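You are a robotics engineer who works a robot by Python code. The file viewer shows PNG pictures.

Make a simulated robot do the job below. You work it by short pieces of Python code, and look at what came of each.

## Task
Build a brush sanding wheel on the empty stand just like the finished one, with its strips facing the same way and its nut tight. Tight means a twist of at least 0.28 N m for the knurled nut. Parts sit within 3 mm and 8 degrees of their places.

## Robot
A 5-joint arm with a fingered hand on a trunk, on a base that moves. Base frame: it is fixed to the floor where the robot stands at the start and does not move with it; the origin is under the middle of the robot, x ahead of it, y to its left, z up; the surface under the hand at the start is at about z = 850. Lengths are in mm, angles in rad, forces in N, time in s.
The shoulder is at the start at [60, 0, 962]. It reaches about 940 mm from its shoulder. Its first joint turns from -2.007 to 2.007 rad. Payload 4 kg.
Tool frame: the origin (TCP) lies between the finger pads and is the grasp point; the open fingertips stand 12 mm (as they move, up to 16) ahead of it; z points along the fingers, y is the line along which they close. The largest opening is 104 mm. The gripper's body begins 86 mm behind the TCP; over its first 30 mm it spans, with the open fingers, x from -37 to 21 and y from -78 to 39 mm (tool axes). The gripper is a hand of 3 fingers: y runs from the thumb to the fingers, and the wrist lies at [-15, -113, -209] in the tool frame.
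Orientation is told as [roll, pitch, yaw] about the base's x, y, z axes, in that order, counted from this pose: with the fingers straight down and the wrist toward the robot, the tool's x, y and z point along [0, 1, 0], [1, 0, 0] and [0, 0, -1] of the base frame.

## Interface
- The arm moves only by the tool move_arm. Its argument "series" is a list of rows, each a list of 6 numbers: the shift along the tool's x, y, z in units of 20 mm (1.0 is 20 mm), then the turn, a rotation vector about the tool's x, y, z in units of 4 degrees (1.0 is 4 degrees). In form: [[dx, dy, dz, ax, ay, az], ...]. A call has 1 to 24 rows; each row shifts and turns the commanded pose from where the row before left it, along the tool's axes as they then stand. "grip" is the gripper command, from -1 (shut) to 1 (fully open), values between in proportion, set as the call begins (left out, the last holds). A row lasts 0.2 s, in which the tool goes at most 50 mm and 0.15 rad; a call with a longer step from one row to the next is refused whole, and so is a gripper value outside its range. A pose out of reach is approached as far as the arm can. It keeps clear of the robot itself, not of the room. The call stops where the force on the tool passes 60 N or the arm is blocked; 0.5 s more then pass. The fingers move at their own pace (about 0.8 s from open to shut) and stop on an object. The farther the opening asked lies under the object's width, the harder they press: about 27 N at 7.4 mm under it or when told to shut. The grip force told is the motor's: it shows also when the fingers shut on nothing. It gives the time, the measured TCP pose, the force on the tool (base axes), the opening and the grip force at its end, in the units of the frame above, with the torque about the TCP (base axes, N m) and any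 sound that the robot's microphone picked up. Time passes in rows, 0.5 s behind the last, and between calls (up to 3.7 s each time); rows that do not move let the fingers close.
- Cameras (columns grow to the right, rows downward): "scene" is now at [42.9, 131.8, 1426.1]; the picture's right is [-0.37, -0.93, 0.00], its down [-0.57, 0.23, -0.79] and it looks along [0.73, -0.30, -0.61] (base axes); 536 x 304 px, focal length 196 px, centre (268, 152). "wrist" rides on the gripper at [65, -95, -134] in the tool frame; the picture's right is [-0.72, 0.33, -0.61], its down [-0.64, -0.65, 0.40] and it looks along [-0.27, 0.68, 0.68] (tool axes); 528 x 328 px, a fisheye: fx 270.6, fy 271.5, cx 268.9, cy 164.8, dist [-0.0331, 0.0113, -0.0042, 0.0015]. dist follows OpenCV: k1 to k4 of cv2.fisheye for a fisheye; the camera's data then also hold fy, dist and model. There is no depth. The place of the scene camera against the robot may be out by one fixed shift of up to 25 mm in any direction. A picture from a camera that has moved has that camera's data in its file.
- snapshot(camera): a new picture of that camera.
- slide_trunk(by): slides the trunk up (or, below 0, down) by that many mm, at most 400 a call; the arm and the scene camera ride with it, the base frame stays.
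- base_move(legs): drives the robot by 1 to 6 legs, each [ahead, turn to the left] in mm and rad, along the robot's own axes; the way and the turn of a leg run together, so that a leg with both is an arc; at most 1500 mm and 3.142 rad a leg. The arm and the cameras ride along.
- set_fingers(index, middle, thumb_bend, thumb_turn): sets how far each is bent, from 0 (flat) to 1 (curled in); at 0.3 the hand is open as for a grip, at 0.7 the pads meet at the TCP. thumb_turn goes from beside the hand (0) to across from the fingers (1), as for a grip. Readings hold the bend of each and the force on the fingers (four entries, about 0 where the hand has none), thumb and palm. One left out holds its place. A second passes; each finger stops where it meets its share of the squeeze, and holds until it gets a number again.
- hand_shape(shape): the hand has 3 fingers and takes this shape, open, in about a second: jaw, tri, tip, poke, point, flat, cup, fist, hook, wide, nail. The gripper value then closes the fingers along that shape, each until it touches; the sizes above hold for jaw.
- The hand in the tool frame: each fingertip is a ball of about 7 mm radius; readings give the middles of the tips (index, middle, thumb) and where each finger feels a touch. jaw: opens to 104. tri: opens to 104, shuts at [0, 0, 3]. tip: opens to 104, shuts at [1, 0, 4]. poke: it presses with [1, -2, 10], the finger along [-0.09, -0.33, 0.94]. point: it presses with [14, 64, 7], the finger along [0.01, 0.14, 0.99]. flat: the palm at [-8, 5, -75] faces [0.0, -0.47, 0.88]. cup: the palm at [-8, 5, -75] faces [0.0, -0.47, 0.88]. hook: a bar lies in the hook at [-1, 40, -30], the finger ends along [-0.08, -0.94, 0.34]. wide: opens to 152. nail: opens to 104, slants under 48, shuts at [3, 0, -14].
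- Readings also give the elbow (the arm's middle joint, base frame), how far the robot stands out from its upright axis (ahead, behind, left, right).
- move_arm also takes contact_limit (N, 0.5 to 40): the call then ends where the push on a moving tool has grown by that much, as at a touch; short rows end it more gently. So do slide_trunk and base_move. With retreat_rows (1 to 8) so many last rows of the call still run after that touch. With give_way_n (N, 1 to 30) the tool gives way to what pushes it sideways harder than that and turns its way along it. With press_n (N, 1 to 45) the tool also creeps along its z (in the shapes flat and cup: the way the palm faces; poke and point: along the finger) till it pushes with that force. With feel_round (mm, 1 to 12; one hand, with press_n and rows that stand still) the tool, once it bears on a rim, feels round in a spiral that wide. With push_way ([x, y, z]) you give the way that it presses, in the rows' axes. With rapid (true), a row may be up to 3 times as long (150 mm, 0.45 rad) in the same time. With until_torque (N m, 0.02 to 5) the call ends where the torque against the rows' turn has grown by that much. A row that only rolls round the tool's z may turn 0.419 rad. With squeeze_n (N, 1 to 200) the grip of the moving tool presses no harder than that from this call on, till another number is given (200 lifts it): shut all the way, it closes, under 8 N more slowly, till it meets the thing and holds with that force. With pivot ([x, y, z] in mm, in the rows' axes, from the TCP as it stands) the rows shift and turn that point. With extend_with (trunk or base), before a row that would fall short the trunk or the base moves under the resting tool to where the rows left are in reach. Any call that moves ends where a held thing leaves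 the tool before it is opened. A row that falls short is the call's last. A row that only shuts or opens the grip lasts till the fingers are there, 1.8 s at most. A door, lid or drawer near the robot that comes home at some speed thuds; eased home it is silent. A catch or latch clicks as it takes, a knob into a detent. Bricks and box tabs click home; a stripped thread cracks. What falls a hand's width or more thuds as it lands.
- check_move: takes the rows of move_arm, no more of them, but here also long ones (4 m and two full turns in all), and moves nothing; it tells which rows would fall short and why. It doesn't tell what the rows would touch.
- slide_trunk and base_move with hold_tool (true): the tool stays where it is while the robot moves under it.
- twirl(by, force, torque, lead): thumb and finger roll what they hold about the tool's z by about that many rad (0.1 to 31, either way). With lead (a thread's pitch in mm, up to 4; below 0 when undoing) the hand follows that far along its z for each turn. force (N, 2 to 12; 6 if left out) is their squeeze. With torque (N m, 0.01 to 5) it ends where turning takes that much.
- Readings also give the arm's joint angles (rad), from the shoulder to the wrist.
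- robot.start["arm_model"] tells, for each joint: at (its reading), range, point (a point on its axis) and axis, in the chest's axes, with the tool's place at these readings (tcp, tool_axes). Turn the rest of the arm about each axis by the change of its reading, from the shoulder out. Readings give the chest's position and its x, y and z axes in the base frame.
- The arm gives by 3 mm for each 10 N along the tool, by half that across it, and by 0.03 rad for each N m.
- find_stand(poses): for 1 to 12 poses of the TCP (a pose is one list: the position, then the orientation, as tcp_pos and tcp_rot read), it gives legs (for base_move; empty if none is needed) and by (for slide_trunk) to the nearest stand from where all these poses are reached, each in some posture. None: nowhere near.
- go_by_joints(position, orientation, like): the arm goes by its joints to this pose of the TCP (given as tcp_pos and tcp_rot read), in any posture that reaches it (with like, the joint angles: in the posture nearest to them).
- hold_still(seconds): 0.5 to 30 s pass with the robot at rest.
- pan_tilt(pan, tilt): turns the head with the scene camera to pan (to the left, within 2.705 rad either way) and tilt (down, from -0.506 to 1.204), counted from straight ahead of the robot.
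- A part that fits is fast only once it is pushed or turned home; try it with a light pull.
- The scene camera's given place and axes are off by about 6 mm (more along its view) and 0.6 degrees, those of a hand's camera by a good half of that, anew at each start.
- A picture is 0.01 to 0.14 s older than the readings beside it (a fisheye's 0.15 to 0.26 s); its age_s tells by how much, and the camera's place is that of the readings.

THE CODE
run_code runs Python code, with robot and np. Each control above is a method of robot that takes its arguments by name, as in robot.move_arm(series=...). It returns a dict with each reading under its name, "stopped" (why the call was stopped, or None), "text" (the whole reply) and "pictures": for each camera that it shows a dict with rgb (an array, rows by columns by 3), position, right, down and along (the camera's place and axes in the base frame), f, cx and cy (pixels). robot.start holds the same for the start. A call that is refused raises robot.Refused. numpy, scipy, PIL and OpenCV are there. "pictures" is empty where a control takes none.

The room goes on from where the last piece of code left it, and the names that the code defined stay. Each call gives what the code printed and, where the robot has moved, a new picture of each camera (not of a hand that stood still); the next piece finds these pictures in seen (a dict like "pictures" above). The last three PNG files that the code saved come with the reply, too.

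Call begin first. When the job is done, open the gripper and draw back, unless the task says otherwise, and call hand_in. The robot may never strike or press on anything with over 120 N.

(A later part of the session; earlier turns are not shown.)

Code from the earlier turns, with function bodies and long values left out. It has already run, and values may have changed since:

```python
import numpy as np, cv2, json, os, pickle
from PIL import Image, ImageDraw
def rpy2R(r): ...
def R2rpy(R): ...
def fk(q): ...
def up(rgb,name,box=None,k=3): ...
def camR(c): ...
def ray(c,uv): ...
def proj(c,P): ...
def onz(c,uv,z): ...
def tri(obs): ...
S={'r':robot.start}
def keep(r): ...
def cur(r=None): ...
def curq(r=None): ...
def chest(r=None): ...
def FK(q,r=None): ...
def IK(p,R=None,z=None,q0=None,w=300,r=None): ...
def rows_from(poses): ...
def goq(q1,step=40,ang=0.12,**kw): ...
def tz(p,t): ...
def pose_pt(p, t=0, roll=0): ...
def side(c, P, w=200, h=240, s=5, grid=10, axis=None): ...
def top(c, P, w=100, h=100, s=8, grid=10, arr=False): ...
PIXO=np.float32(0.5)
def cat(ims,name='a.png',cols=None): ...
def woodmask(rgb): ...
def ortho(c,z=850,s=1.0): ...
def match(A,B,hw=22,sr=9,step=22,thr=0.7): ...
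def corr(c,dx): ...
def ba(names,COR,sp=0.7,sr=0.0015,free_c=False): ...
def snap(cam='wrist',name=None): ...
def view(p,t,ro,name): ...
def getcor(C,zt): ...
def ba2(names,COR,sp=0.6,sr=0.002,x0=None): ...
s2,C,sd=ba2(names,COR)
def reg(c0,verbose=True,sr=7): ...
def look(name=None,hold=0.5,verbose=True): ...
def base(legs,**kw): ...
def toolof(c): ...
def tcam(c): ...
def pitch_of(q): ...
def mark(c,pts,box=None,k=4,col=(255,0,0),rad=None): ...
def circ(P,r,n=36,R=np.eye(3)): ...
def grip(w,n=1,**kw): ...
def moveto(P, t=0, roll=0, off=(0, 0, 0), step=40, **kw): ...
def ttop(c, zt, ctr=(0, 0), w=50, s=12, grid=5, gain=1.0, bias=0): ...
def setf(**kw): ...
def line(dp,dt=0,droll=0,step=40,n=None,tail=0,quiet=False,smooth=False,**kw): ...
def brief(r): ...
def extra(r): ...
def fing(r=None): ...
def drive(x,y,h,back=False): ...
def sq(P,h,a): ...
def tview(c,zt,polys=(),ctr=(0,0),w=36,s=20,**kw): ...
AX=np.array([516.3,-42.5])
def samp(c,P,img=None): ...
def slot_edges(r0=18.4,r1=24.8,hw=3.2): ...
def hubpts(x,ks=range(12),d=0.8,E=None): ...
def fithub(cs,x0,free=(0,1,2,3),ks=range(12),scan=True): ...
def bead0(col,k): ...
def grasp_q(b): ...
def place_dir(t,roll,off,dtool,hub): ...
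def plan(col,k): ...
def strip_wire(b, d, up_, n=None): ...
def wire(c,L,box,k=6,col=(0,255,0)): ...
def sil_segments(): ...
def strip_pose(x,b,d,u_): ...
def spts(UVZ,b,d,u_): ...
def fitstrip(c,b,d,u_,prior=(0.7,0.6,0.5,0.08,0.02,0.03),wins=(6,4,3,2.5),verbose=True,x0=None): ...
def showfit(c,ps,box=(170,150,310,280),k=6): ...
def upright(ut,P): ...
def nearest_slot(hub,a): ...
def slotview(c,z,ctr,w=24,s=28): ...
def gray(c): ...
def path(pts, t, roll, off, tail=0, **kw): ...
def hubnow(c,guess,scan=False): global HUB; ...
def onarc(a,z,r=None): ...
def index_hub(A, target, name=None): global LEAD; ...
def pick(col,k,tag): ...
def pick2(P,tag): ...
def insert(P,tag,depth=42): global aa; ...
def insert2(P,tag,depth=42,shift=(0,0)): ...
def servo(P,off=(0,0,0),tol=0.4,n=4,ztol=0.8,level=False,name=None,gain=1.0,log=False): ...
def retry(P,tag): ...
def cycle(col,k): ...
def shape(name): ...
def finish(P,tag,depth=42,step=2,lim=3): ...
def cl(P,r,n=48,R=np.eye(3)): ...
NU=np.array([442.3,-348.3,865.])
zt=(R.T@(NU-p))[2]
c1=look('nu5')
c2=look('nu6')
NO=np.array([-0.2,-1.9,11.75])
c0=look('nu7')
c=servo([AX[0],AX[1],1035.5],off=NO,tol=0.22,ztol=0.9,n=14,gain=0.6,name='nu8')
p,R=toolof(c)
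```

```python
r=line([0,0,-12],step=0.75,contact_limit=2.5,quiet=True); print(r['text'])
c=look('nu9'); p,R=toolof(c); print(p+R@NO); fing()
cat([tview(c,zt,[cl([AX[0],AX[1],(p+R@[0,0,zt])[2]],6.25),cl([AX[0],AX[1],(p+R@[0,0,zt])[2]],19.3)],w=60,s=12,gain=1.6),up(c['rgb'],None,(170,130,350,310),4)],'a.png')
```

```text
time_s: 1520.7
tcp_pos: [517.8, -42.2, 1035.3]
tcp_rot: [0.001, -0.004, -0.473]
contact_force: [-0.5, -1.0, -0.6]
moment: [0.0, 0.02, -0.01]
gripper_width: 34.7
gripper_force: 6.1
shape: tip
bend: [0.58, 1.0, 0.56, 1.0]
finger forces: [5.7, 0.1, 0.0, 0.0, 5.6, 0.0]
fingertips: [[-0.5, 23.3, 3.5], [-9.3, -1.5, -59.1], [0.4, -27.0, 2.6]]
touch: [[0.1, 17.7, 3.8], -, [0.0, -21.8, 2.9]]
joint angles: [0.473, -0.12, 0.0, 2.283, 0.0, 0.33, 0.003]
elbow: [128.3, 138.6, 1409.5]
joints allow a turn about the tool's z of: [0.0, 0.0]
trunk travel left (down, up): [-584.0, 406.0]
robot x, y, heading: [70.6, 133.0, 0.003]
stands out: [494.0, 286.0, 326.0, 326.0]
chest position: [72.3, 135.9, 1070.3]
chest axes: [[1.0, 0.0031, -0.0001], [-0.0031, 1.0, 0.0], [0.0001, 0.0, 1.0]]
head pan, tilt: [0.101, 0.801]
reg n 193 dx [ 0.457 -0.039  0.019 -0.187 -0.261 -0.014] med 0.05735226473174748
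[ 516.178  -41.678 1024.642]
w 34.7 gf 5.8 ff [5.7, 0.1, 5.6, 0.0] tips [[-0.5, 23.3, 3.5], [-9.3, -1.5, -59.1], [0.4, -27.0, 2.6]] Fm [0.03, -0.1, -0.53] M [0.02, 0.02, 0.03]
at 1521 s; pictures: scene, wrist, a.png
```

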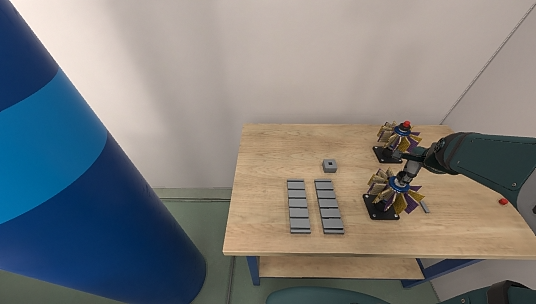

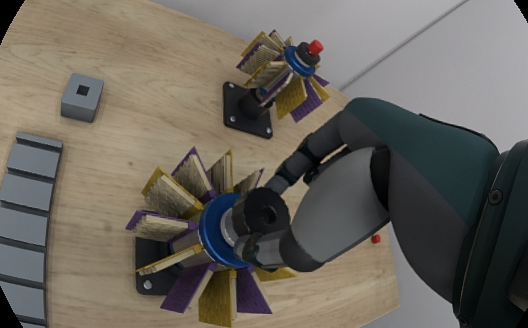

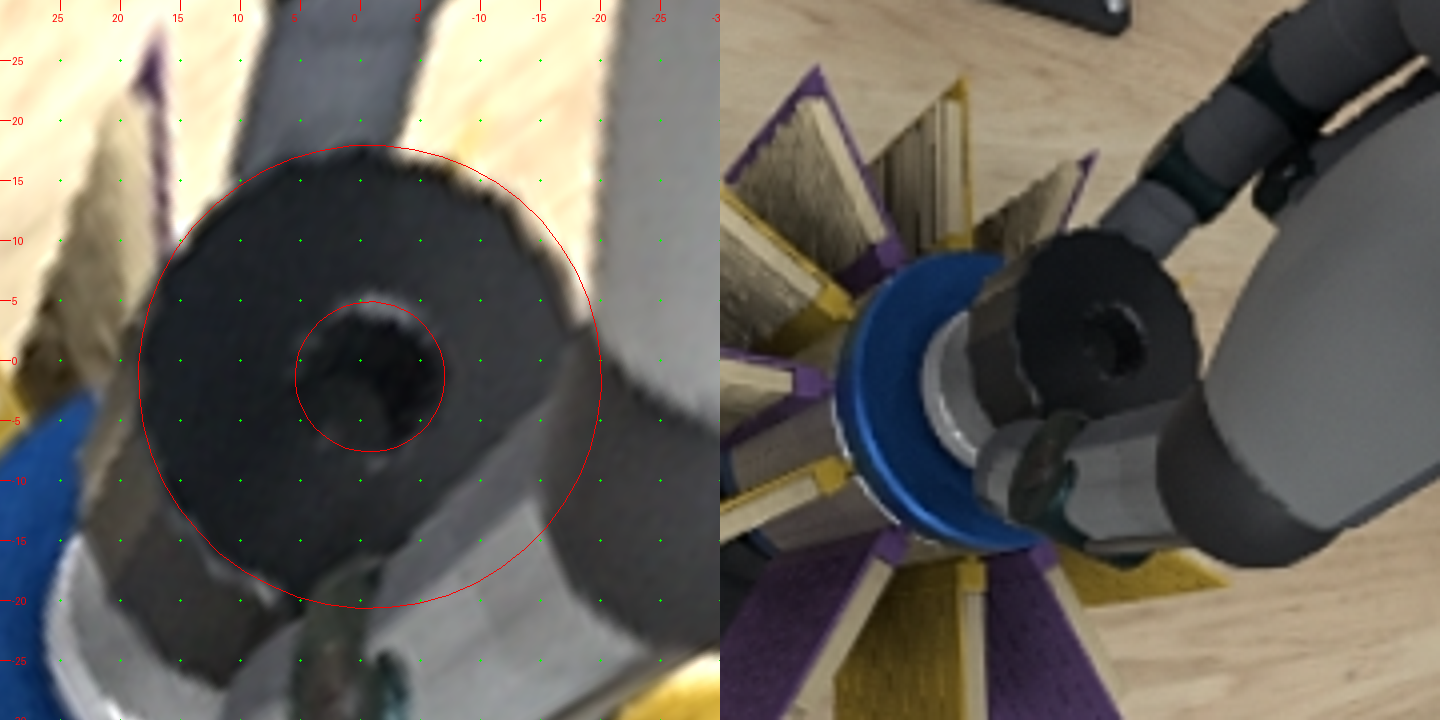

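```python
line([0.1,-0.5,-1],quiet=True)
r=line([0,0,-17],step=0.75,contact_limit=2.5,quiet=True)
c=look('nu10'); p,R=toolof(c); print(p+R@NO); fing()
cat([tview(c,zt,[cl([AX[0],AX[1],(p+R@[0,0,zt])[2]],6.25),cl([AX[0],AX[1],(p+R@[0,0,zt])[2]],19.3)],w=60,s=12,gain=1.6),up(c['rgb'],None,(170,130,350,310),4)],'a.png')
```

```text
t 1525.2 pos [518.7, -42.9, 1026.4] rot [0.001, -0.002, -0.473] F [0.4, 1.0, 0.3] M [0.02, 0.03, -0.01] w 35.3 gf 5.7 stop stopped in row 15: the force on the tool changed by as much as was ask
reg n 188 dx [ 1.054 -0.04  -0.57  -0.046 -0.274  0.107] med 0.05228083238557701
[ 515.953  -41.928 1015.235]
w 35.3 gf 5.5 ff [5.7, 0.0, 6.1, 0.1] tips [[-0.5, 23.3, 3.5], [-9.3, -1.5, -59.1], [1.1, -26.6, 2.8]] Fm [-0.03, 0.72, 0.63] M [0.02, 0.06, -0.03]
at 1526 s; pictures: scene, wrist, a.png
```

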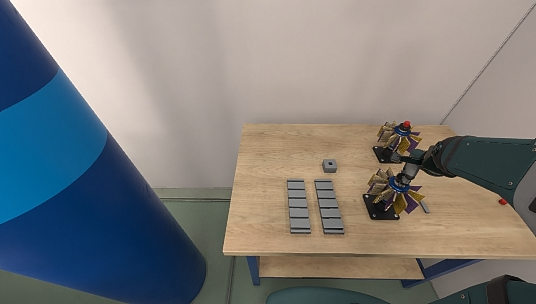

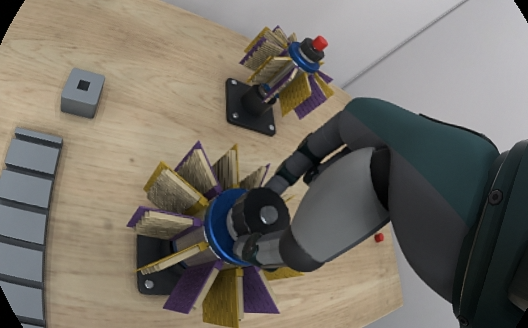

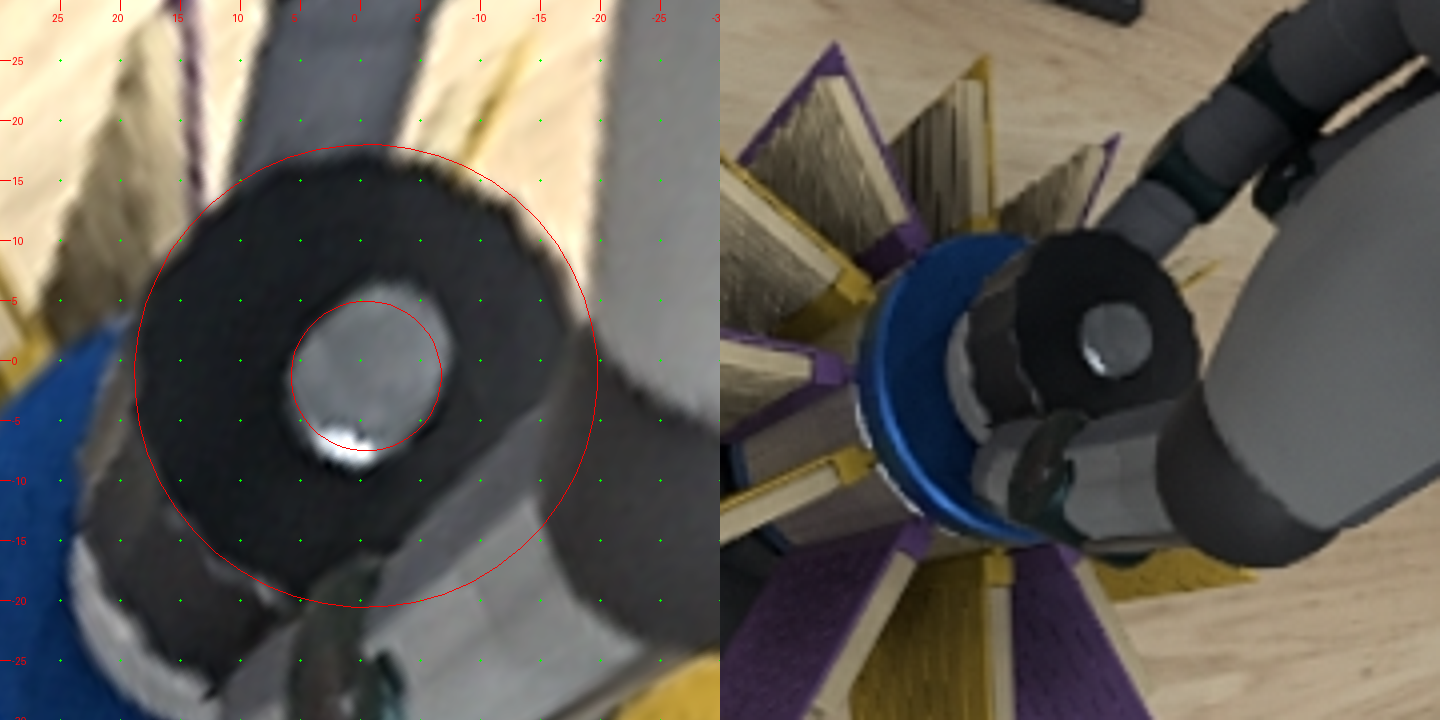

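```python
r=keep(robot.move_arm(series=[[0]*6]*8,press_n=3)); brief(r); extra(r)
c=look('nu11'); p,R=toolof(c); print(p+R@NO); fing()
cat([tview(c,zt,[cl([AX[0],AX[1],(p+R@[0,0,zt])[2]],6.25),cl([AX[0],AX[1],(p+R@[0,0,zt])[2]],19.3)],w=60,s=12,gain=1.6),up(c['rgb'],None,(170,130,350,310),4)],'a.png')
```

```text
t 1527.5 pos [518.5, -42.5, 1026.1] rot [0.001, -0.002, -0.473] F [-1.0, 1.8, 1.3] M [-0.05, 0.0, 0.0] w 34.9 gf 6.2 stop 
reg n 185 dx [ 1.055 -0.098 -0.612 -0.075 -0.295  0.082] med 0.05948232298057121
[ 515.873  -41.43  1014.882]
w 34.9 gf 5.5 ff [5.6, 0.0, 6.2, 0.1] tips [[-0.5, 23.3, 3.5], [-9.3, -1.5, -59.1], [0.3, -26.6, 2.2]] Fm [-0.41, 1.65, 2.12] M [-0.01, -0.04, -0.02]
at 1528 s; pictures: scene, wrist, a.png
```

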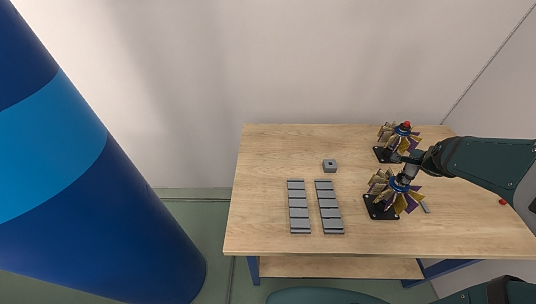

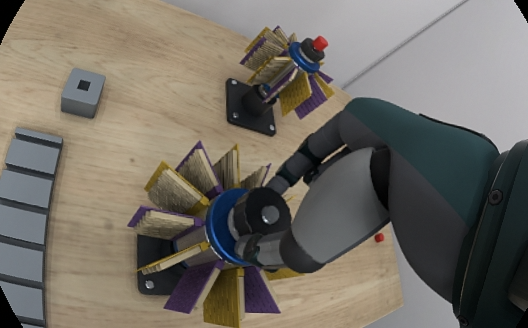

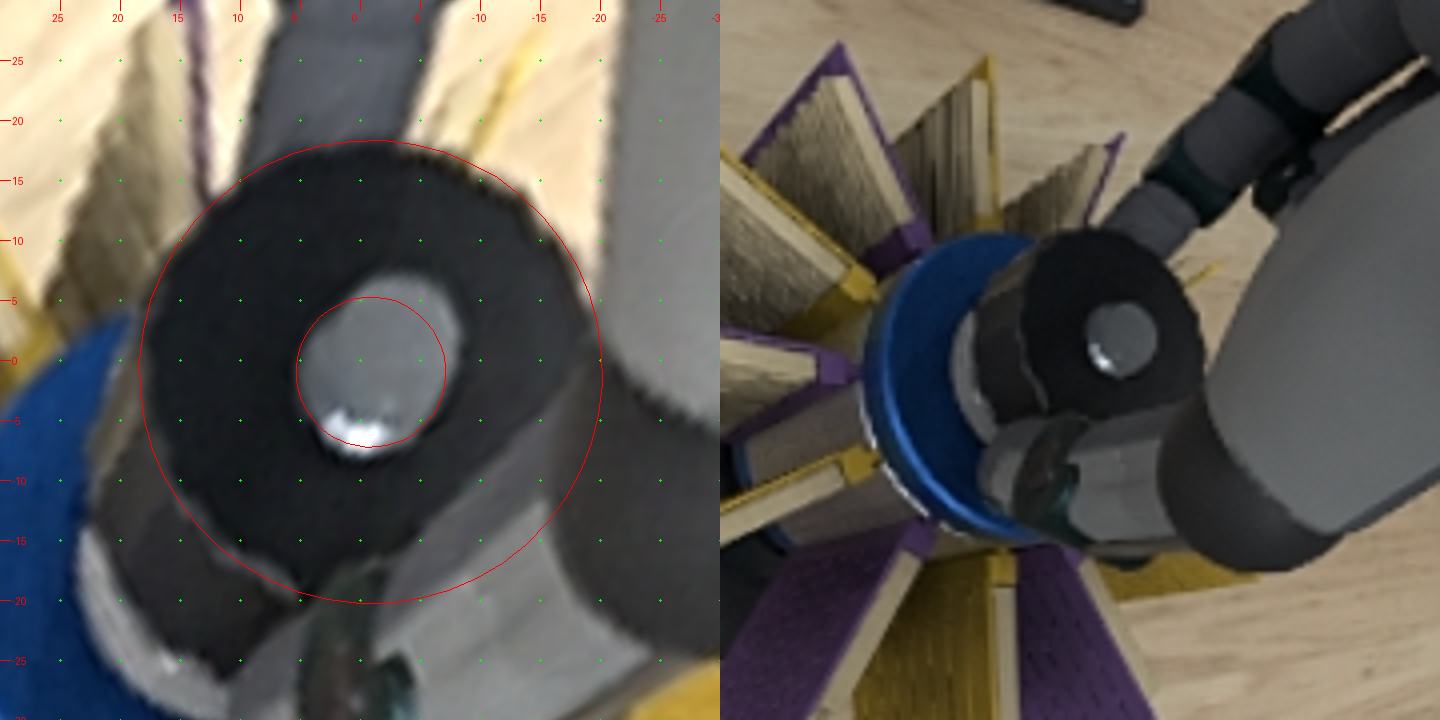

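```python
line([0.3,-0.8,0.2],quiet=True)
c=look(verbose=False); p,R=toolof(c); print(p+R@NO); fing()
r=keep(robot.twirl(by=6.28,lead=1.75,force=6,torque=0.12)); print(r['text'])
c=look('nu12'); p,R=toolof(c); print(p+R@NO); fing()
cat([tview(c,zt,[cl([AX[0],AX[1],(p+R@[0,0,zt])[2]],6.25),cl([AX[0],AX[1],(p+R@[0,0,zt])[2]],19.3)],w=60,s=12,gain=1.6),up(c['rgb'],None,(170,130,350,310),4)],'a.png')
```

```text
[ 516.426  -42.553 1014.67 ]
w 34.9 gf 6.1 ff [5.5, 0.1, 6.5, 0.0] tips [[-0.5, 23.3, 3.5], [-9.3, -1.5, -59.1], [0.3, -26.6, 2.2]] Fm [-0.1, 1.78, 3.33] M [-0.01, -0.01, -0.01]
time_s: 1553.5
tcp_pos: [518.3, -42.8, 1024.2]
tcp_rot: [0.001, -0.004, -0.473]
contact_force: [0.0, -0.6, 0.6]
moment: [-0.02, 0.0, 0.0]
gripper_width: 37.6
gripper_force: 0.1
shape: tip
bend: [0.55, 0.96, 0.58, 1.0]
finger forces: [0.0, 0.0, 0.0, 0.0, 0.1, 0.0]
fingertips: [[8.6, 26.3, 4.2], [-9.9, -2.8, -52.5], [-10.3, -29.4, 3.5]]
joint angles: [0.475, -0.098, 0.0, 2.3, 0.0, 0.29, 0.002]
elbow: [136.2, 135.9, 1412.8]
trunk travel left (down, up): [-584.0, 406.0]
robot x, y, heading: [70.6, 133.0, 0.003]
stands out: [500.0, 286.0, 326.0, 326.0]
chest position: [72.2, 135.9, 1070.3]
chest axes: [[1.0, 0.0032, 0.0], [-0.0032, 1.0, 0.0], [0.0, 0.0, 1.0]]
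head pan, tilt: [0.101, 0.801]
fingers rolled: 6.301
strokes: 12
reg n 188 dx [ 0.315 -0.894 -0.03  -0.064 -0.346 -0.162] med 0.0576555961652474
[ 516.532  -42.542 1012.212]
w 43.0 gf 0.1 ff [0.0, 0.0, 0.1, 0.0] tips [[-0.4, 29.1, 4.1], [-9.1, -3.8, -47.1], [-0.2, -30.4, 2.4]] Fm [-0.38, -0.01, 0.11] M [0.02, 0.03, 0.01]
at 1554 s; pictures: scene, wrist, a.png
```

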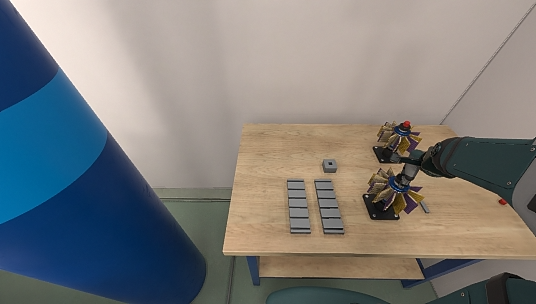

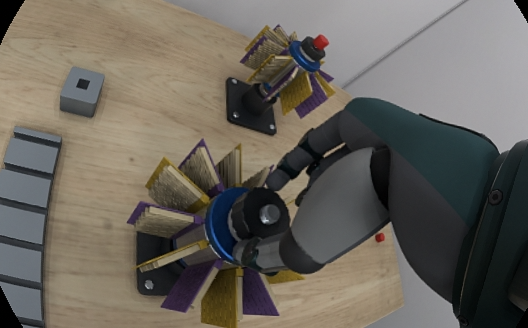

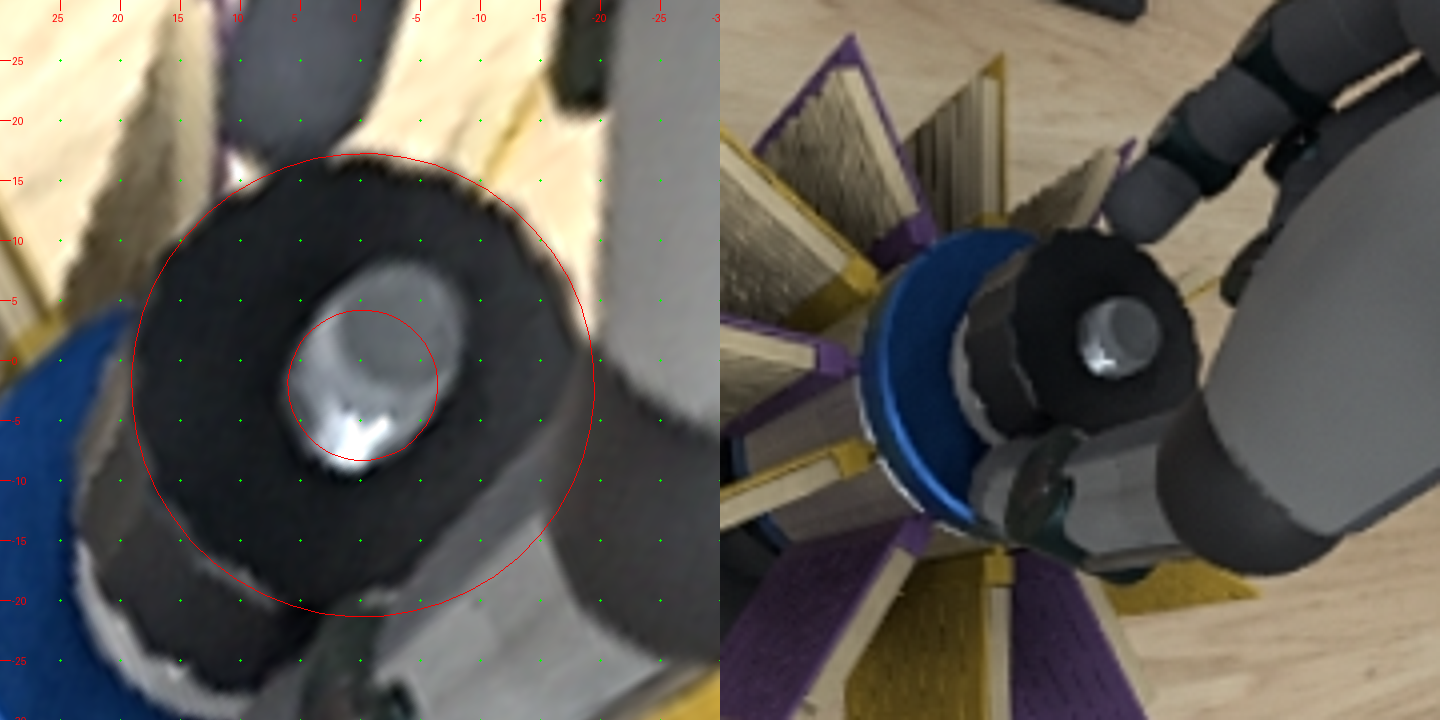

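```python
def nutz(c,ax=AX,zs=np.arange(1016,1034,0.1),r=18.9):
    img=np.log(np.asarray(c['rgb']).astype(float).mean(2)+10)
    d=np.array(ax[:2])-c['position'][:2]; a0=np.arctan2(d[1],d[0]); A=a0+np.radians(np.linspace(-60,60,60))
    sc=[]
    for z in zs:
        f=lambda rr: samp(c,np.c_[ax[0]+rr*np.cos(A),ax[1]+rr*np.sin(A),0*A+z],img)
        sc.append(np.clip(f(r+0.7)-f(r-0.7),-0.3,0.8).mean())
    return zs[np.argmax(sc)],max(sc)
for k in ('nu10','nu11','nu12'): print(k,nutz(C[k]))
r=keep(robot.twirl(by=14,lead=2.0,force=6,torque=0.12)); extra(r); brief(r)
c=look('nu13'); p,R=toolof(c); print(p+R@NO,nutz(c)); fing()
cat([tview(c,zt,[cl([AX[0],AX[1],(p+R@[0,0,zt])[2]],6.25),cl([AX[0],AX[1],(p+R@[0,0,zt])[2]],19.3)],w=60,s=12,gain=1.6),up(c['rgb'],None,(170,130,350,310),4)],'a.png')
```

```text
nu10 (np.float64(1029.000000000003), np.float64(0.5831456700984767))
nu11 (np.float64(1029.400000000003), np.float64(0.6154210561426247))
nu12 (np.float64(1026.4000000000024), np.float64(0.6083150767378342))
   > fingers rolled: 12.339
   > strokes: 19
   > stopped: the twist at the wrist rose to the torque asked for
t 1594.2 pos [518.3, -44.2, 1018.7] rot [0.001, -0.004, -0.473] F [0.1, -0.2, 0.6] M [-0.03, -0.01, 0.02] w 44.4 gf 0.0 stop the twist at the wrist rose to the torque asked for
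reg n 177 dx [-0.877 -0.36  -0.275  0.054 -0.176 -0.004] med 0.06004138002805349
[ 516.78   -42.698 1007.828] (np.float64(1022.2000000000014), np.float64(0.6266058487330161))
w 45.0 gf 0.1 ff [0.0, 0.1, 0.0, 0.1] tips [[0.4, 28.5, 4.1], [-9.0, -4.4, -47.4], [-0.2, -31.5, 2.7]] Fm [0.23, -0.04, 0.03] M [0.02, 0.04, -0.02]
at 1595 s; pictures: scene, wrist, a.png
```

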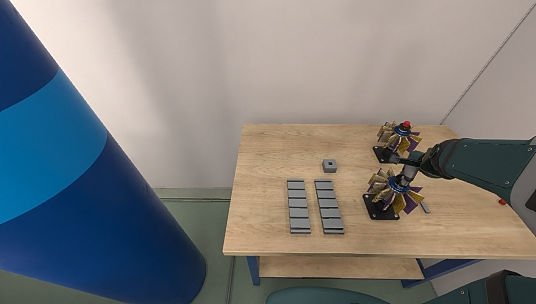

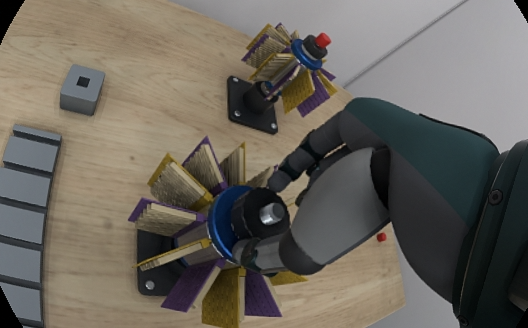

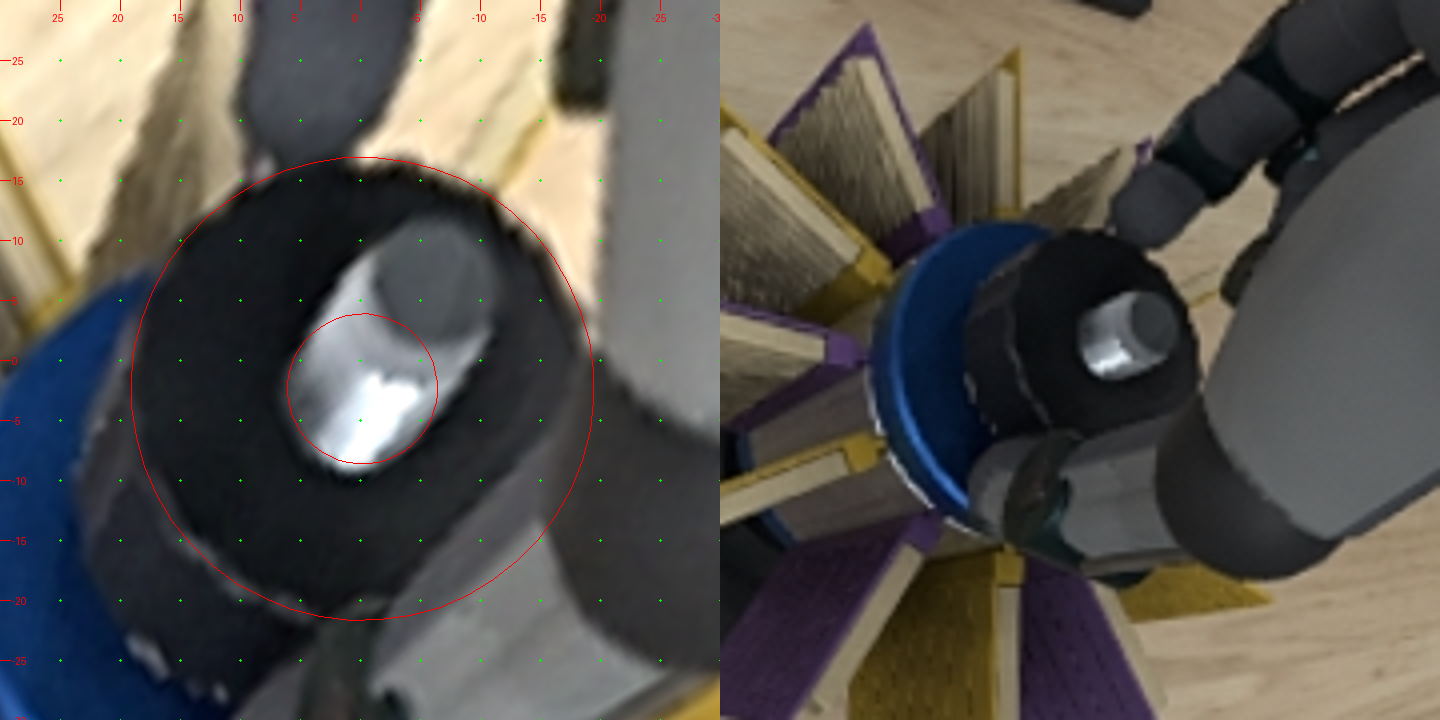

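```python
r=keep(robot.twirl(by=3.0,lead=2.0,force=12,torque=0.36)); print(r['text'])
c=look('nu14'); p,R=toolof(c); print(p+R@NO,nutz(c)); fing()
cat([top(C['nu13'],[AX[0],AX[1],1022.2],50,50,12,grid=0).point(lambda v:min(255,v*2.2)),top(c,[AX[0],AX[1],1022.2],50,50,12,grid=0).point(lambda v:min(255,v*2.2))],'a.png')
```

```text
time_s: 1608.0
tcp_pos: [518.0, -43.7, 1018.5]
tcp_rot: [0.002, -0.004, -0.47]
contact_force: [-0.2, 0.6, 0.4]
mean force: [-0.5, 0.25, -0.04]
moment: [-0.02, -0.02, -0.01]
gripper_width: 34.6
gripper_force: 8.8
shape: tip
bend: [0.58, 1.0, 0.55, 1.0]
finger forces: [7.5, 0.0, 0.0, 0.0, 8.0, 0.1]
fingertips: [[-0.2, 22.3, 4.0], [-7.9, -3.1, -58.5], [0.1, -28.2, 2.7]]
touch: [[0.5, 15.8, 4.3], -, [-0.6, -22.3, 3.0]]
joint angles: [0.473, -0.091, 0.0, 2.307, 0.0, 0.274, 0.002]
elbow: [135.5, 133.6, 1412.7]
trunk travel left (down, up): [-584.0, 406.0]
robot x, y, heading: [70.6, 133.0, 0.003]
stands out: [493.0, 286.0, 326.0, 326.0]
chest position: [72.2, 135.9, 1070.3]
chest axes: [[1.0, 0.0031, 0.0], [-0.0031, 1.0, -0.0001], [0.0, 0.0001, 1.0]]
head pan, tilt: [0.101, 0.801]
fingers rolled: 1.082
strokes: 2
stopped: the wrist has no room to roll
reg n 181 dx [ 1.148 -0.077 -0.919 -0.003 -0.287  0.062] med 0.05452652542746961
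[ 516.617  -42.208 1007.73 ] (np.float64(1022.5000000000015), np.float64(0.6535361609028708))
w 35.1 gf 6.3 ff [6.4, 0.1, 7.1, 0.0] tips [[-0.2, 22.3, 4.0], [-8.0, -1.4, -57.7], [0.1, -28.2, 2.7]] Fm [0.1, 0.49, -0.1] M [-0.03, -0.06, -0.02]
at 1609 s; pictures: scene, wrist, a.png
```

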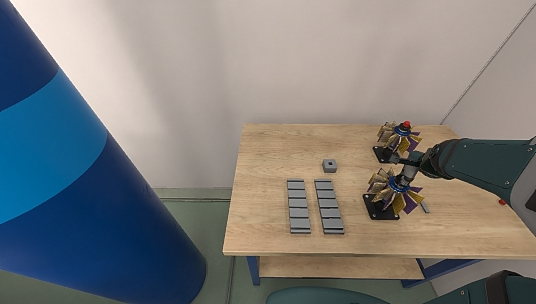

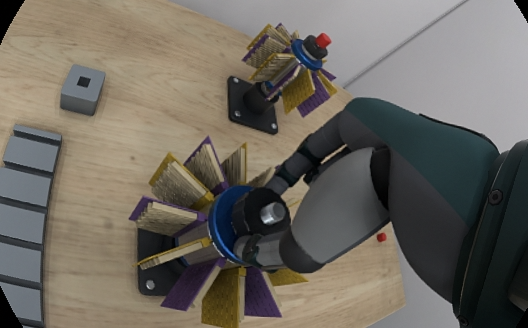

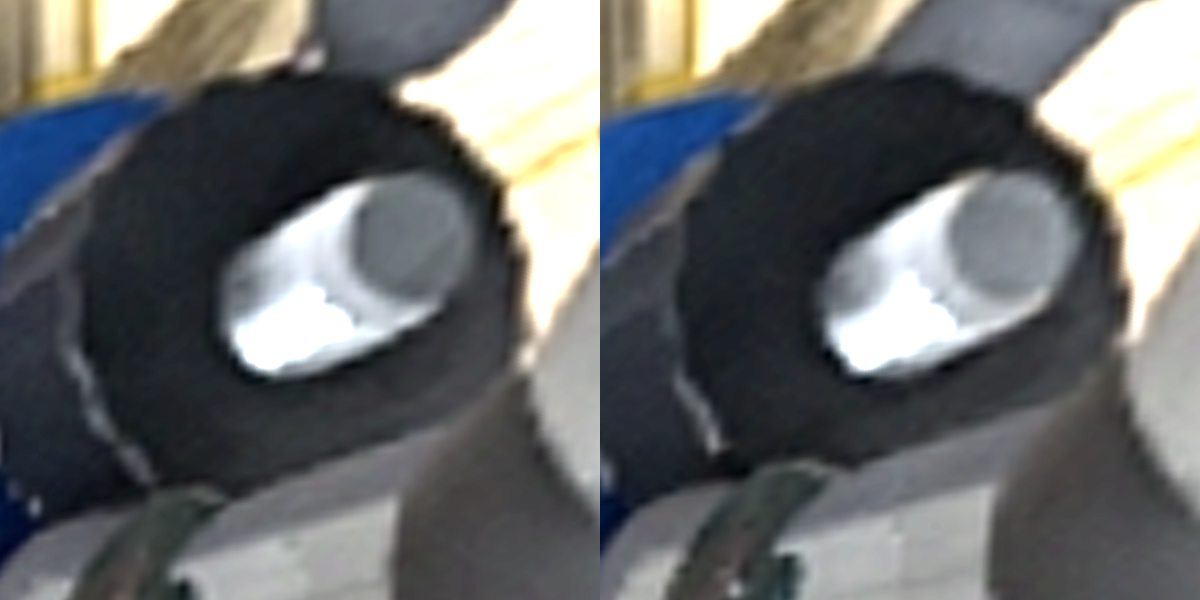

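```python
grip(48,n=3,squeeze_n=18); keep(robot.hold_still(seconds=0.6)); fing()
TO=np.array([0,-2.2,3.3]); PC=np.array([AX[0],AX[1],1015.3])
def level_t(ro):
    t=0.0
    for i in range(5):
        q,e=pose_pt(PC,t,ro); y0=FK(q)[1][2,1]
        q,e=pose_pt(PC,t+0.01,ro); y1=FK(q)[1][2,1]
        t-=y0/((y1-y0)/0.01)
    return t
for ro in (-0.3,-0.15,0,0.15,0.3):
    t=level_t(ro); q,e=pose_pt(PC,t,ro); R=FK(q)[1]; print(ro,round(t,3),'yaw of y %.1f'%np.degrees(np.arctan2(R[1,1],R[0,1])),'z',R[:,2],e,q)
moveto(PC,level_t(-0.2),-0.2,off=TO,n=6,contact_limit=4,quiet=True)
c=servo(PC,off=TO,tol=0.35,ztol=0.6,n=8,gain=0.6,name='nt0'); fing()
M0=[]
for i in range(6): keep(robot.hold_still(seconds=0.5)); M0.append(S['r']['moment'])
print(np.mean(M0,0),np.std(M0,0))
up(c['rgb'],'a.png',(170,130,350,310),4)
```

```text
w 48.4 gf 0.1 ff [0.0, 0.0, 0.0, 0.0] tips [[0.5, 30.7, 4.0], [-9.7, -3.4, -47.2], [-0.4, -31.2, 2.9]] Fm [0.01, -0.51, 0.01] M [0.01, 0.04, -0.01]
-0.3 0.022 yaw of y -11.8 z [-0.037 -0.179 -0.983] 2.392118322087275e-13 [ 0.448 -0.096  2.327  0.243 -0.3  ]
-0.15 0.005 yaw of y -19.4 z [-0.03  -0.085 -0.996] 1.1390371613397793e-13 [ 0.461 -0.091  2.317  0.264 -0.15 ]
0 -0.0 yaw of y -27.0 z [ 0.  0. -1.] 1.6601596401010681e-13 [ 0.474 -0.091  2.32   0.267  0.   ]
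0.15 0.005 yaw of y -34.5 z [ 0.051  0.075 -0.996] 5.3886784435231305e-12 [ 0.486 -0.097  2.333  0.255  0.15 ]
0.3 0.022 yaw of y -41.9 z [ 0.122  0.136 -0.983] 8.72991571258361e-14 [ 0.497 -0.108  2.358  0.224  0.3  ]
servo err [-0.165  0.271  0.045] it 2 nreg 156 rpy [-0.121 -0.003 -0.295]
w 48.4 gf 0.0 ff [0.0, 0.0, 0.0, 0.1] tips [[0.5, 30.7, 4.0], [-9.7, -3.4, -47.2], [-0.4, -31.2, 2.9]] Fm [-0.23, 0.32, -0.34] M [0.01, 0.01, -0.02]
[ 0.012  0.015 -0.003] [0.018 0.02  0.012]
at 1617 s; pictures: scene, wrist, a.png
```

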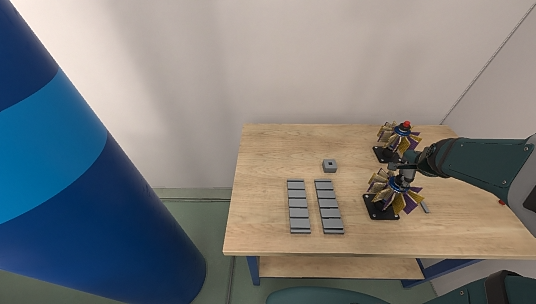

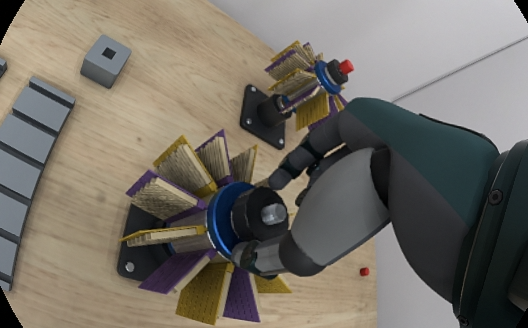

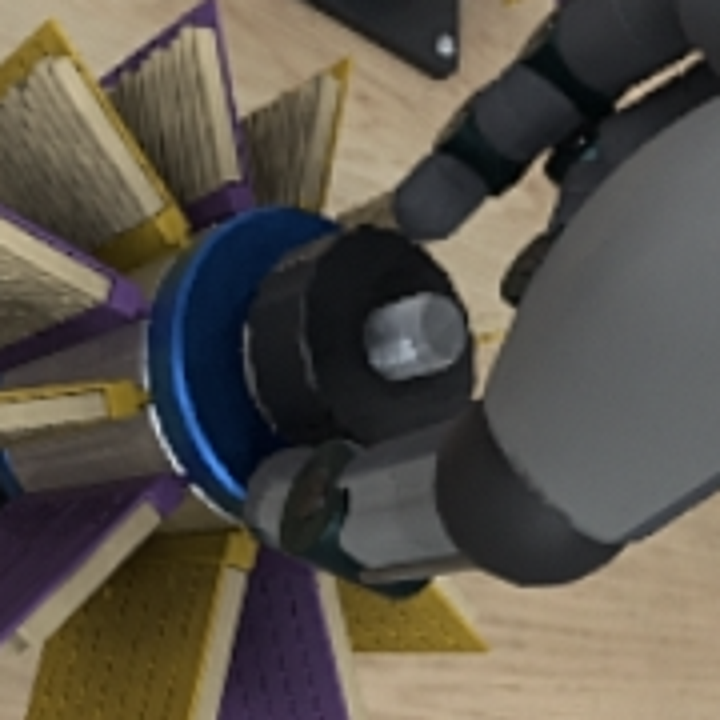

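```python
def mz(n=3):
    M=[];F=[]
    for i in range(n): keep(robot.hold_still(seconds=0.5)); M.append(S['r']['moment']); F.append(S['r']['mean force'])
    M=np.mean(M,0); F=np.mean(F,0); p,R=cur(); d=R@TO
    return M-np.cross(d/1000,F),F
def rollstep(dro,**kw):
    q0=curq(); p0,R0=FK(q0); cp=p0+R0@TO; ro=q0[4]+dro; t=pitch_of(q0)+level_t(ro)-level_t(q0[4]); R=R0
    for _ in range(3): q,e=pose_pt(cp-R@TO,t,ro); R=FK(q)[1]
    rows=rows_from([FK(q0),FK((q0+q)/2),FK(q)])
    r=keep(robot.move_arm(series=rows,**kw)); 
    for l in r['text'].split('\n'):
        if 'sound' in l or 'stopped' in l: print(l)
    return r
grip(0,n=5,squeeze_n=18); keep(robot.hold_still(seconds=1)); fing(); print(S['r'].get('touch'))
M,F=mz(); print('start',M,F)
for i in range(10):
    r=rollstep(0.04); M,F=mz(2)
    print('roll %.3f'%curq()[4],'Mz %.3f'%M[2],M[:2],'F',F,'ff',[S['r']['finger forces'][k] for k in (0,4)],'tips',S['r']['fingertips'][0],S['r']['fingertips'][2])
    if M[2]>0.34 or np.linalg.norm(F)>15 or r['stopped']: break
c=look('nt1'); up(c['rgb'],'a.png',(170,130,350,310),4)
```

```text
w 35.0 gf 8.4 ff [8.2, 0.0, 8.2, 0.1] tips [[1.1, 21.9, 4.2], [-9.3, -2.4, -58.9], [0.2, -28.0, 2.9]] Fm [0.03, 0.16, -0.08] M [0.02, 0.04, 0.02]
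[[0.5, 16.5, 3.3], None, [-0.1, -22.6, 3.4]]
start [ 0.015  0.033 -0.039] [-0.05   0.353  0.11 ]
roll -0.162 Mz 0.017 [ 0.024 -0.078] F [-0.745 -1.22   0.2  ] ff [15.6, 15.9] tips [0.6, 20.7, 4.0] [-0.8, -26.4, 3.2]
roll -0.126 Mz 0.104 [-0.015 -0.   ] F [-1.54   0.125 -0.025] ff [16.5, 17.8] tips [0.3, 21.6, 3.6] [-0.6, -28.0, 3.4]
roll -0.082 Mz 0.145 [-0.029 -0.024] F [-1.17  -1.955  0.3  ] ff [16.6, 16.7] tips [1.3, 19.9, 3.7] [-0.6, -28.0, 3.4]
roll -0.044 Mz 0.218 [-0.026 -0.026] F [-1.475 -2.695  0.41 ] ff [16.8, 16.9] tips [1.3, 19.9, 3.7] [-0.6, -28.0, 3.4]
roll -0.009 Mz 0.310 [-0.058 -0.008] F [-2.08 -3.85  0.41] ff [17.4, 17.6] tips [1.3, 19.9, 3.7] [0.4, -27.3, 2.8]
roll 0.030 Mz 0.298 [-0.034 -0.024] F [-2.55  -4.975  0.485] ff [17.3, 17.2] tips [1.3, 19.9, 3.7] [0.3, -27.1, 2.6]
roll 0.073 Mz 0.298 [-0.07  -0.045] F [-2.95  -4.575  0.24 ] ff [17.3, 16.8] tips [1.3, 19.9, 3.7] [0.3, -27.1, 2.6]
roll 0.113 Mz 0.279 [-0.087 -0.034] F [-2.605 -4.05   0.435] ff [17.2, 17.3] tips [1.3, 19.9, 3.7] [2.0, -27.0, 3.8]
roll 0.148 Mz 0.312 [-0.052 -0.058] F [-2.055 -2.73   0.665] ff [16.5, 16.4] tips [1.3, 19.9, 3.7] [2.0, -27.0, 3.8]
roll 0.195 Mz 0.214 [-0.065 -0.023] F [ 0.64  -1.57   0.175] ff [17.9, 14.9] tips [0.6, 21.2, 4.3] [2.5, -26.9, 3.1]
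reg n 180 dx [ 0.296 -0.291 -0.654 -0.199 -0.329 -0.026] med 0.07460805465184706
at 1640 s; pictures: scene, wrist, a.png
```

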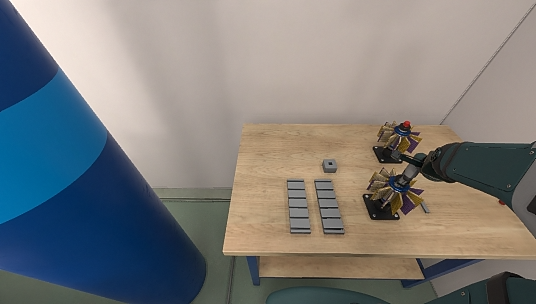

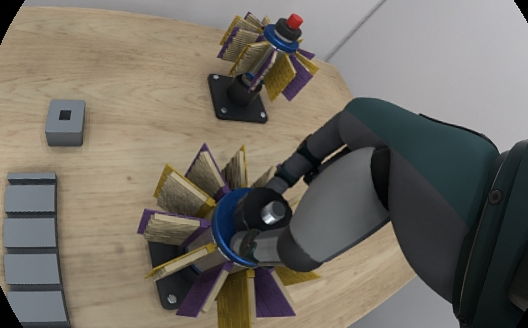

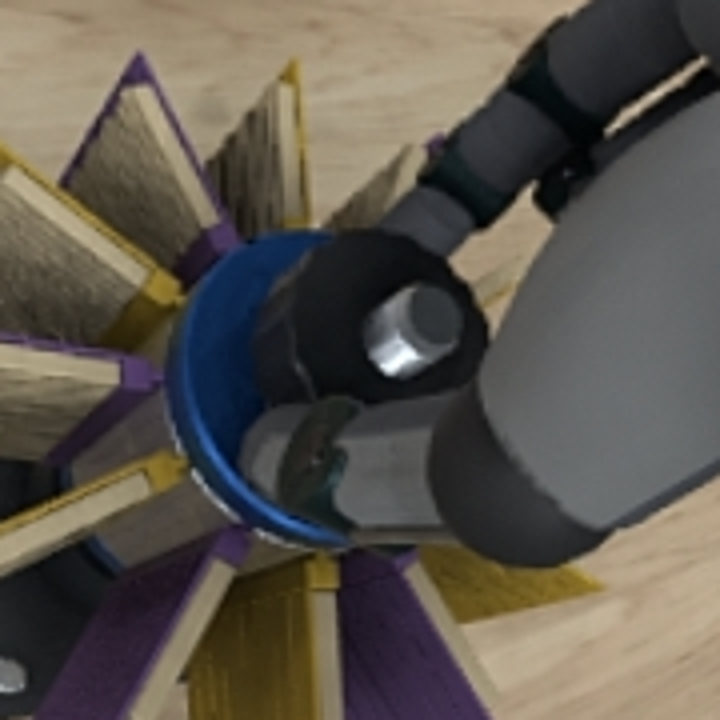

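```python
grip(48,n=4); keep(robot.hold_still(seconds=0.6)); fing()
moveto(PC,level_t(-0.2),-0.2,off=TO,n=8,contact_limit=4,quiet=True)
c=servo(PC,off=TO,tol=0.35,ztol=0.6,n=8,gain=0.6,name='nt2'); fing()
def polar(c,z,r0=14,r1=23,a=(-180,180),gain=3):
    A=np.radians(np.linspace(a[0],a[1],1440)); Rr=np.linspace(r1,r0,130)
    pts=np.c_[(AX[0]+np.outer(Rr,np.cos(A))).ravel(),(AX[1]+np.outer(Rr,np.sin(A))).ravel(),np.full(Rr.size*A.size,z)]
    uv=proj(c,pts).astype(np.float32).reshape(130,1440,2)-PIXO
    return Image.fromarray(np.clip(cv2.remap(np.asarray(c['rgb']).astype(np.float32),uv[...,0],uv[...,1],cv2.INTER_CUBIC)*gain,0,255).astype(np.uint8))
cat([polar(C[k],1022.3) for k in ('nu13','nu14','nt0','nt2')],'a.png',1)
cat([up(C[k]['rgb'],None,(215,170,305,260),8).point(lambda v:min(255,v*2.2)) for k in ('nt0','nt2')],'b.png')
```

```text
w 48.7 gf 0.0 ff [0.1, 0.1, 0.1, 0.0] tips [[0.1, 31.0, 4.4], [-9.1, -3.7, -47.8], [0.6, -31.8, 3.0]] Fm [-0.44, -0.12, 0.01] M [0.01, -0.01, -0.01]
servo err [-0.05   0.345  0.11 ] it 1 nreg 152 rpy [-0.12  -0.001 -0.297]
w 48.7 gf 0.0 ff [0.0, 0.0, 0.0, 0.0] tips [[0.1, 31.0, 4.4], [-9.1, -3.7, -47.8], [0.6, -31.8, 3.0]] Fm [-0.25, 0.03, 0.22] M [0.04, -0.02, 0.02]
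at 1645 s; pictures: scene, wrist, a.png, b.png
```

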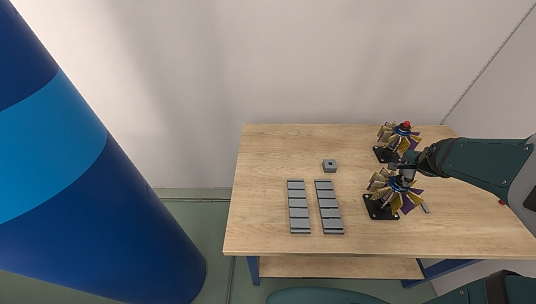

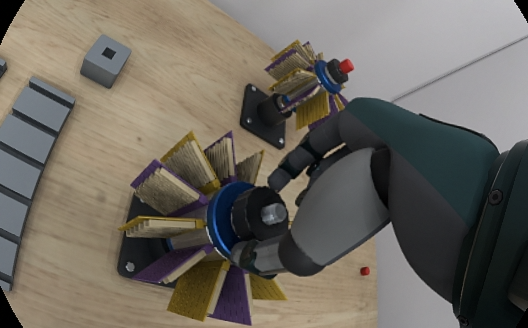

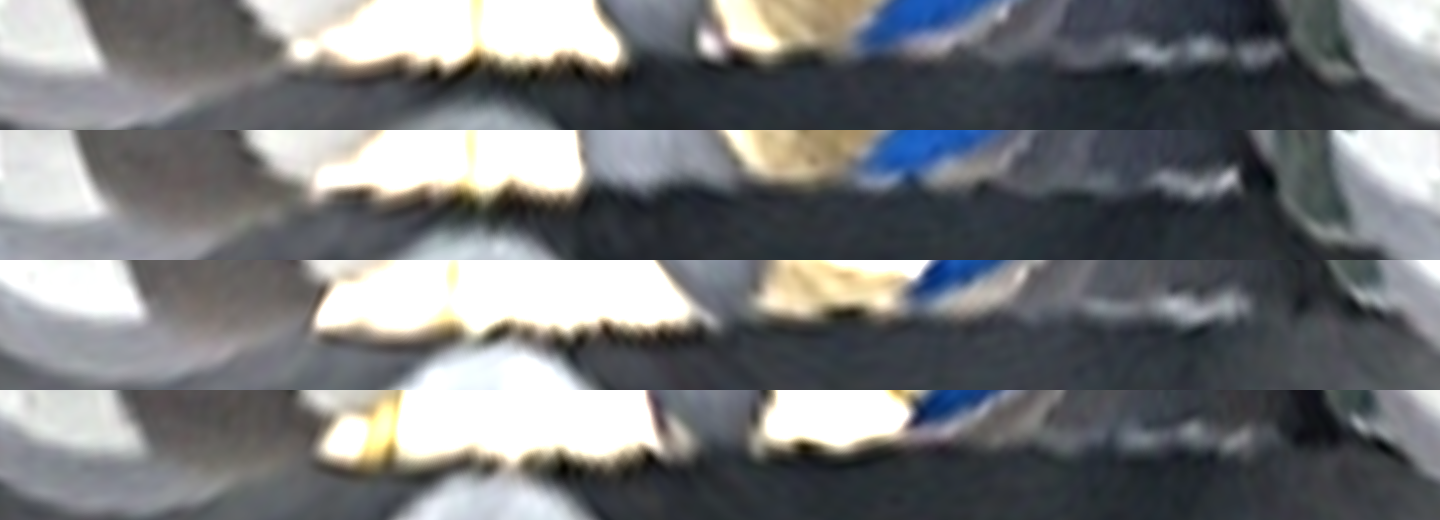

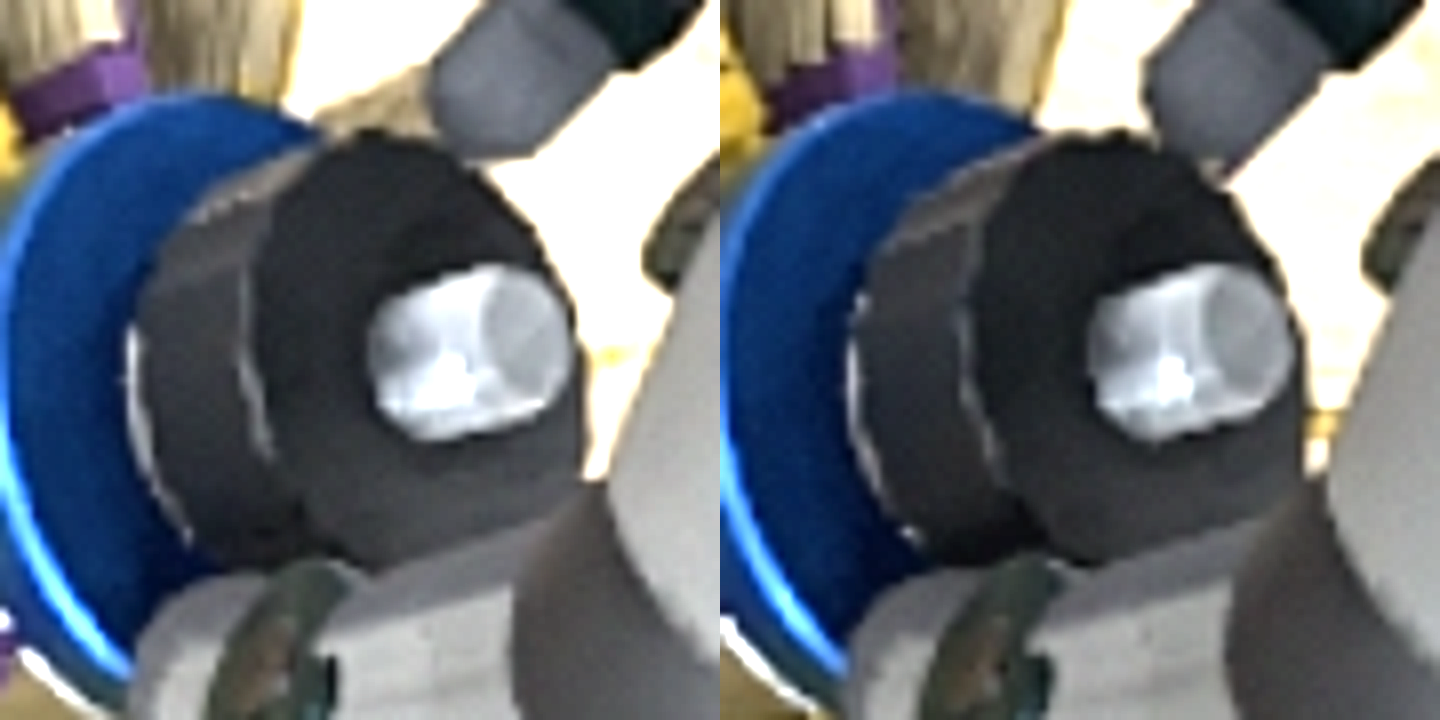

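```python
ks=['wa17','nu13','nu14','nt0','nt1','nt2']
ims=[]
for k in ks:
    im=top(C[k],[AX[0],AX[1],992.8],170,170,3.2,grid=0); dr=ImageDraw.Draw(im)
    for a in np.radians(3.3+30*np.arange(12)):
        dr.line([(272-3.2*r*np.sin(a),272-3.2*r*np.cos(a)) for r in (30,80)],fill=(255,0,0))
    dr.text((5,5),k,fill=(255,0,0)); ims.append(im)
cat(ims,'a.png',3)
ims=[]
for k in ['g0','g4','g8','g12','g16','g18','g20','g22','g23','h0','h2','h4']:
    im=up(C[k]['rgb'],None,(100,110,350,320),1.8); ImageDraw.Draw(im).text((5,5),k,fill=(255,0,0)); ims.append(im)
cat(ims,'b.png',4)
```

```text
at 1645 s; pictures: a.png, b.png
```

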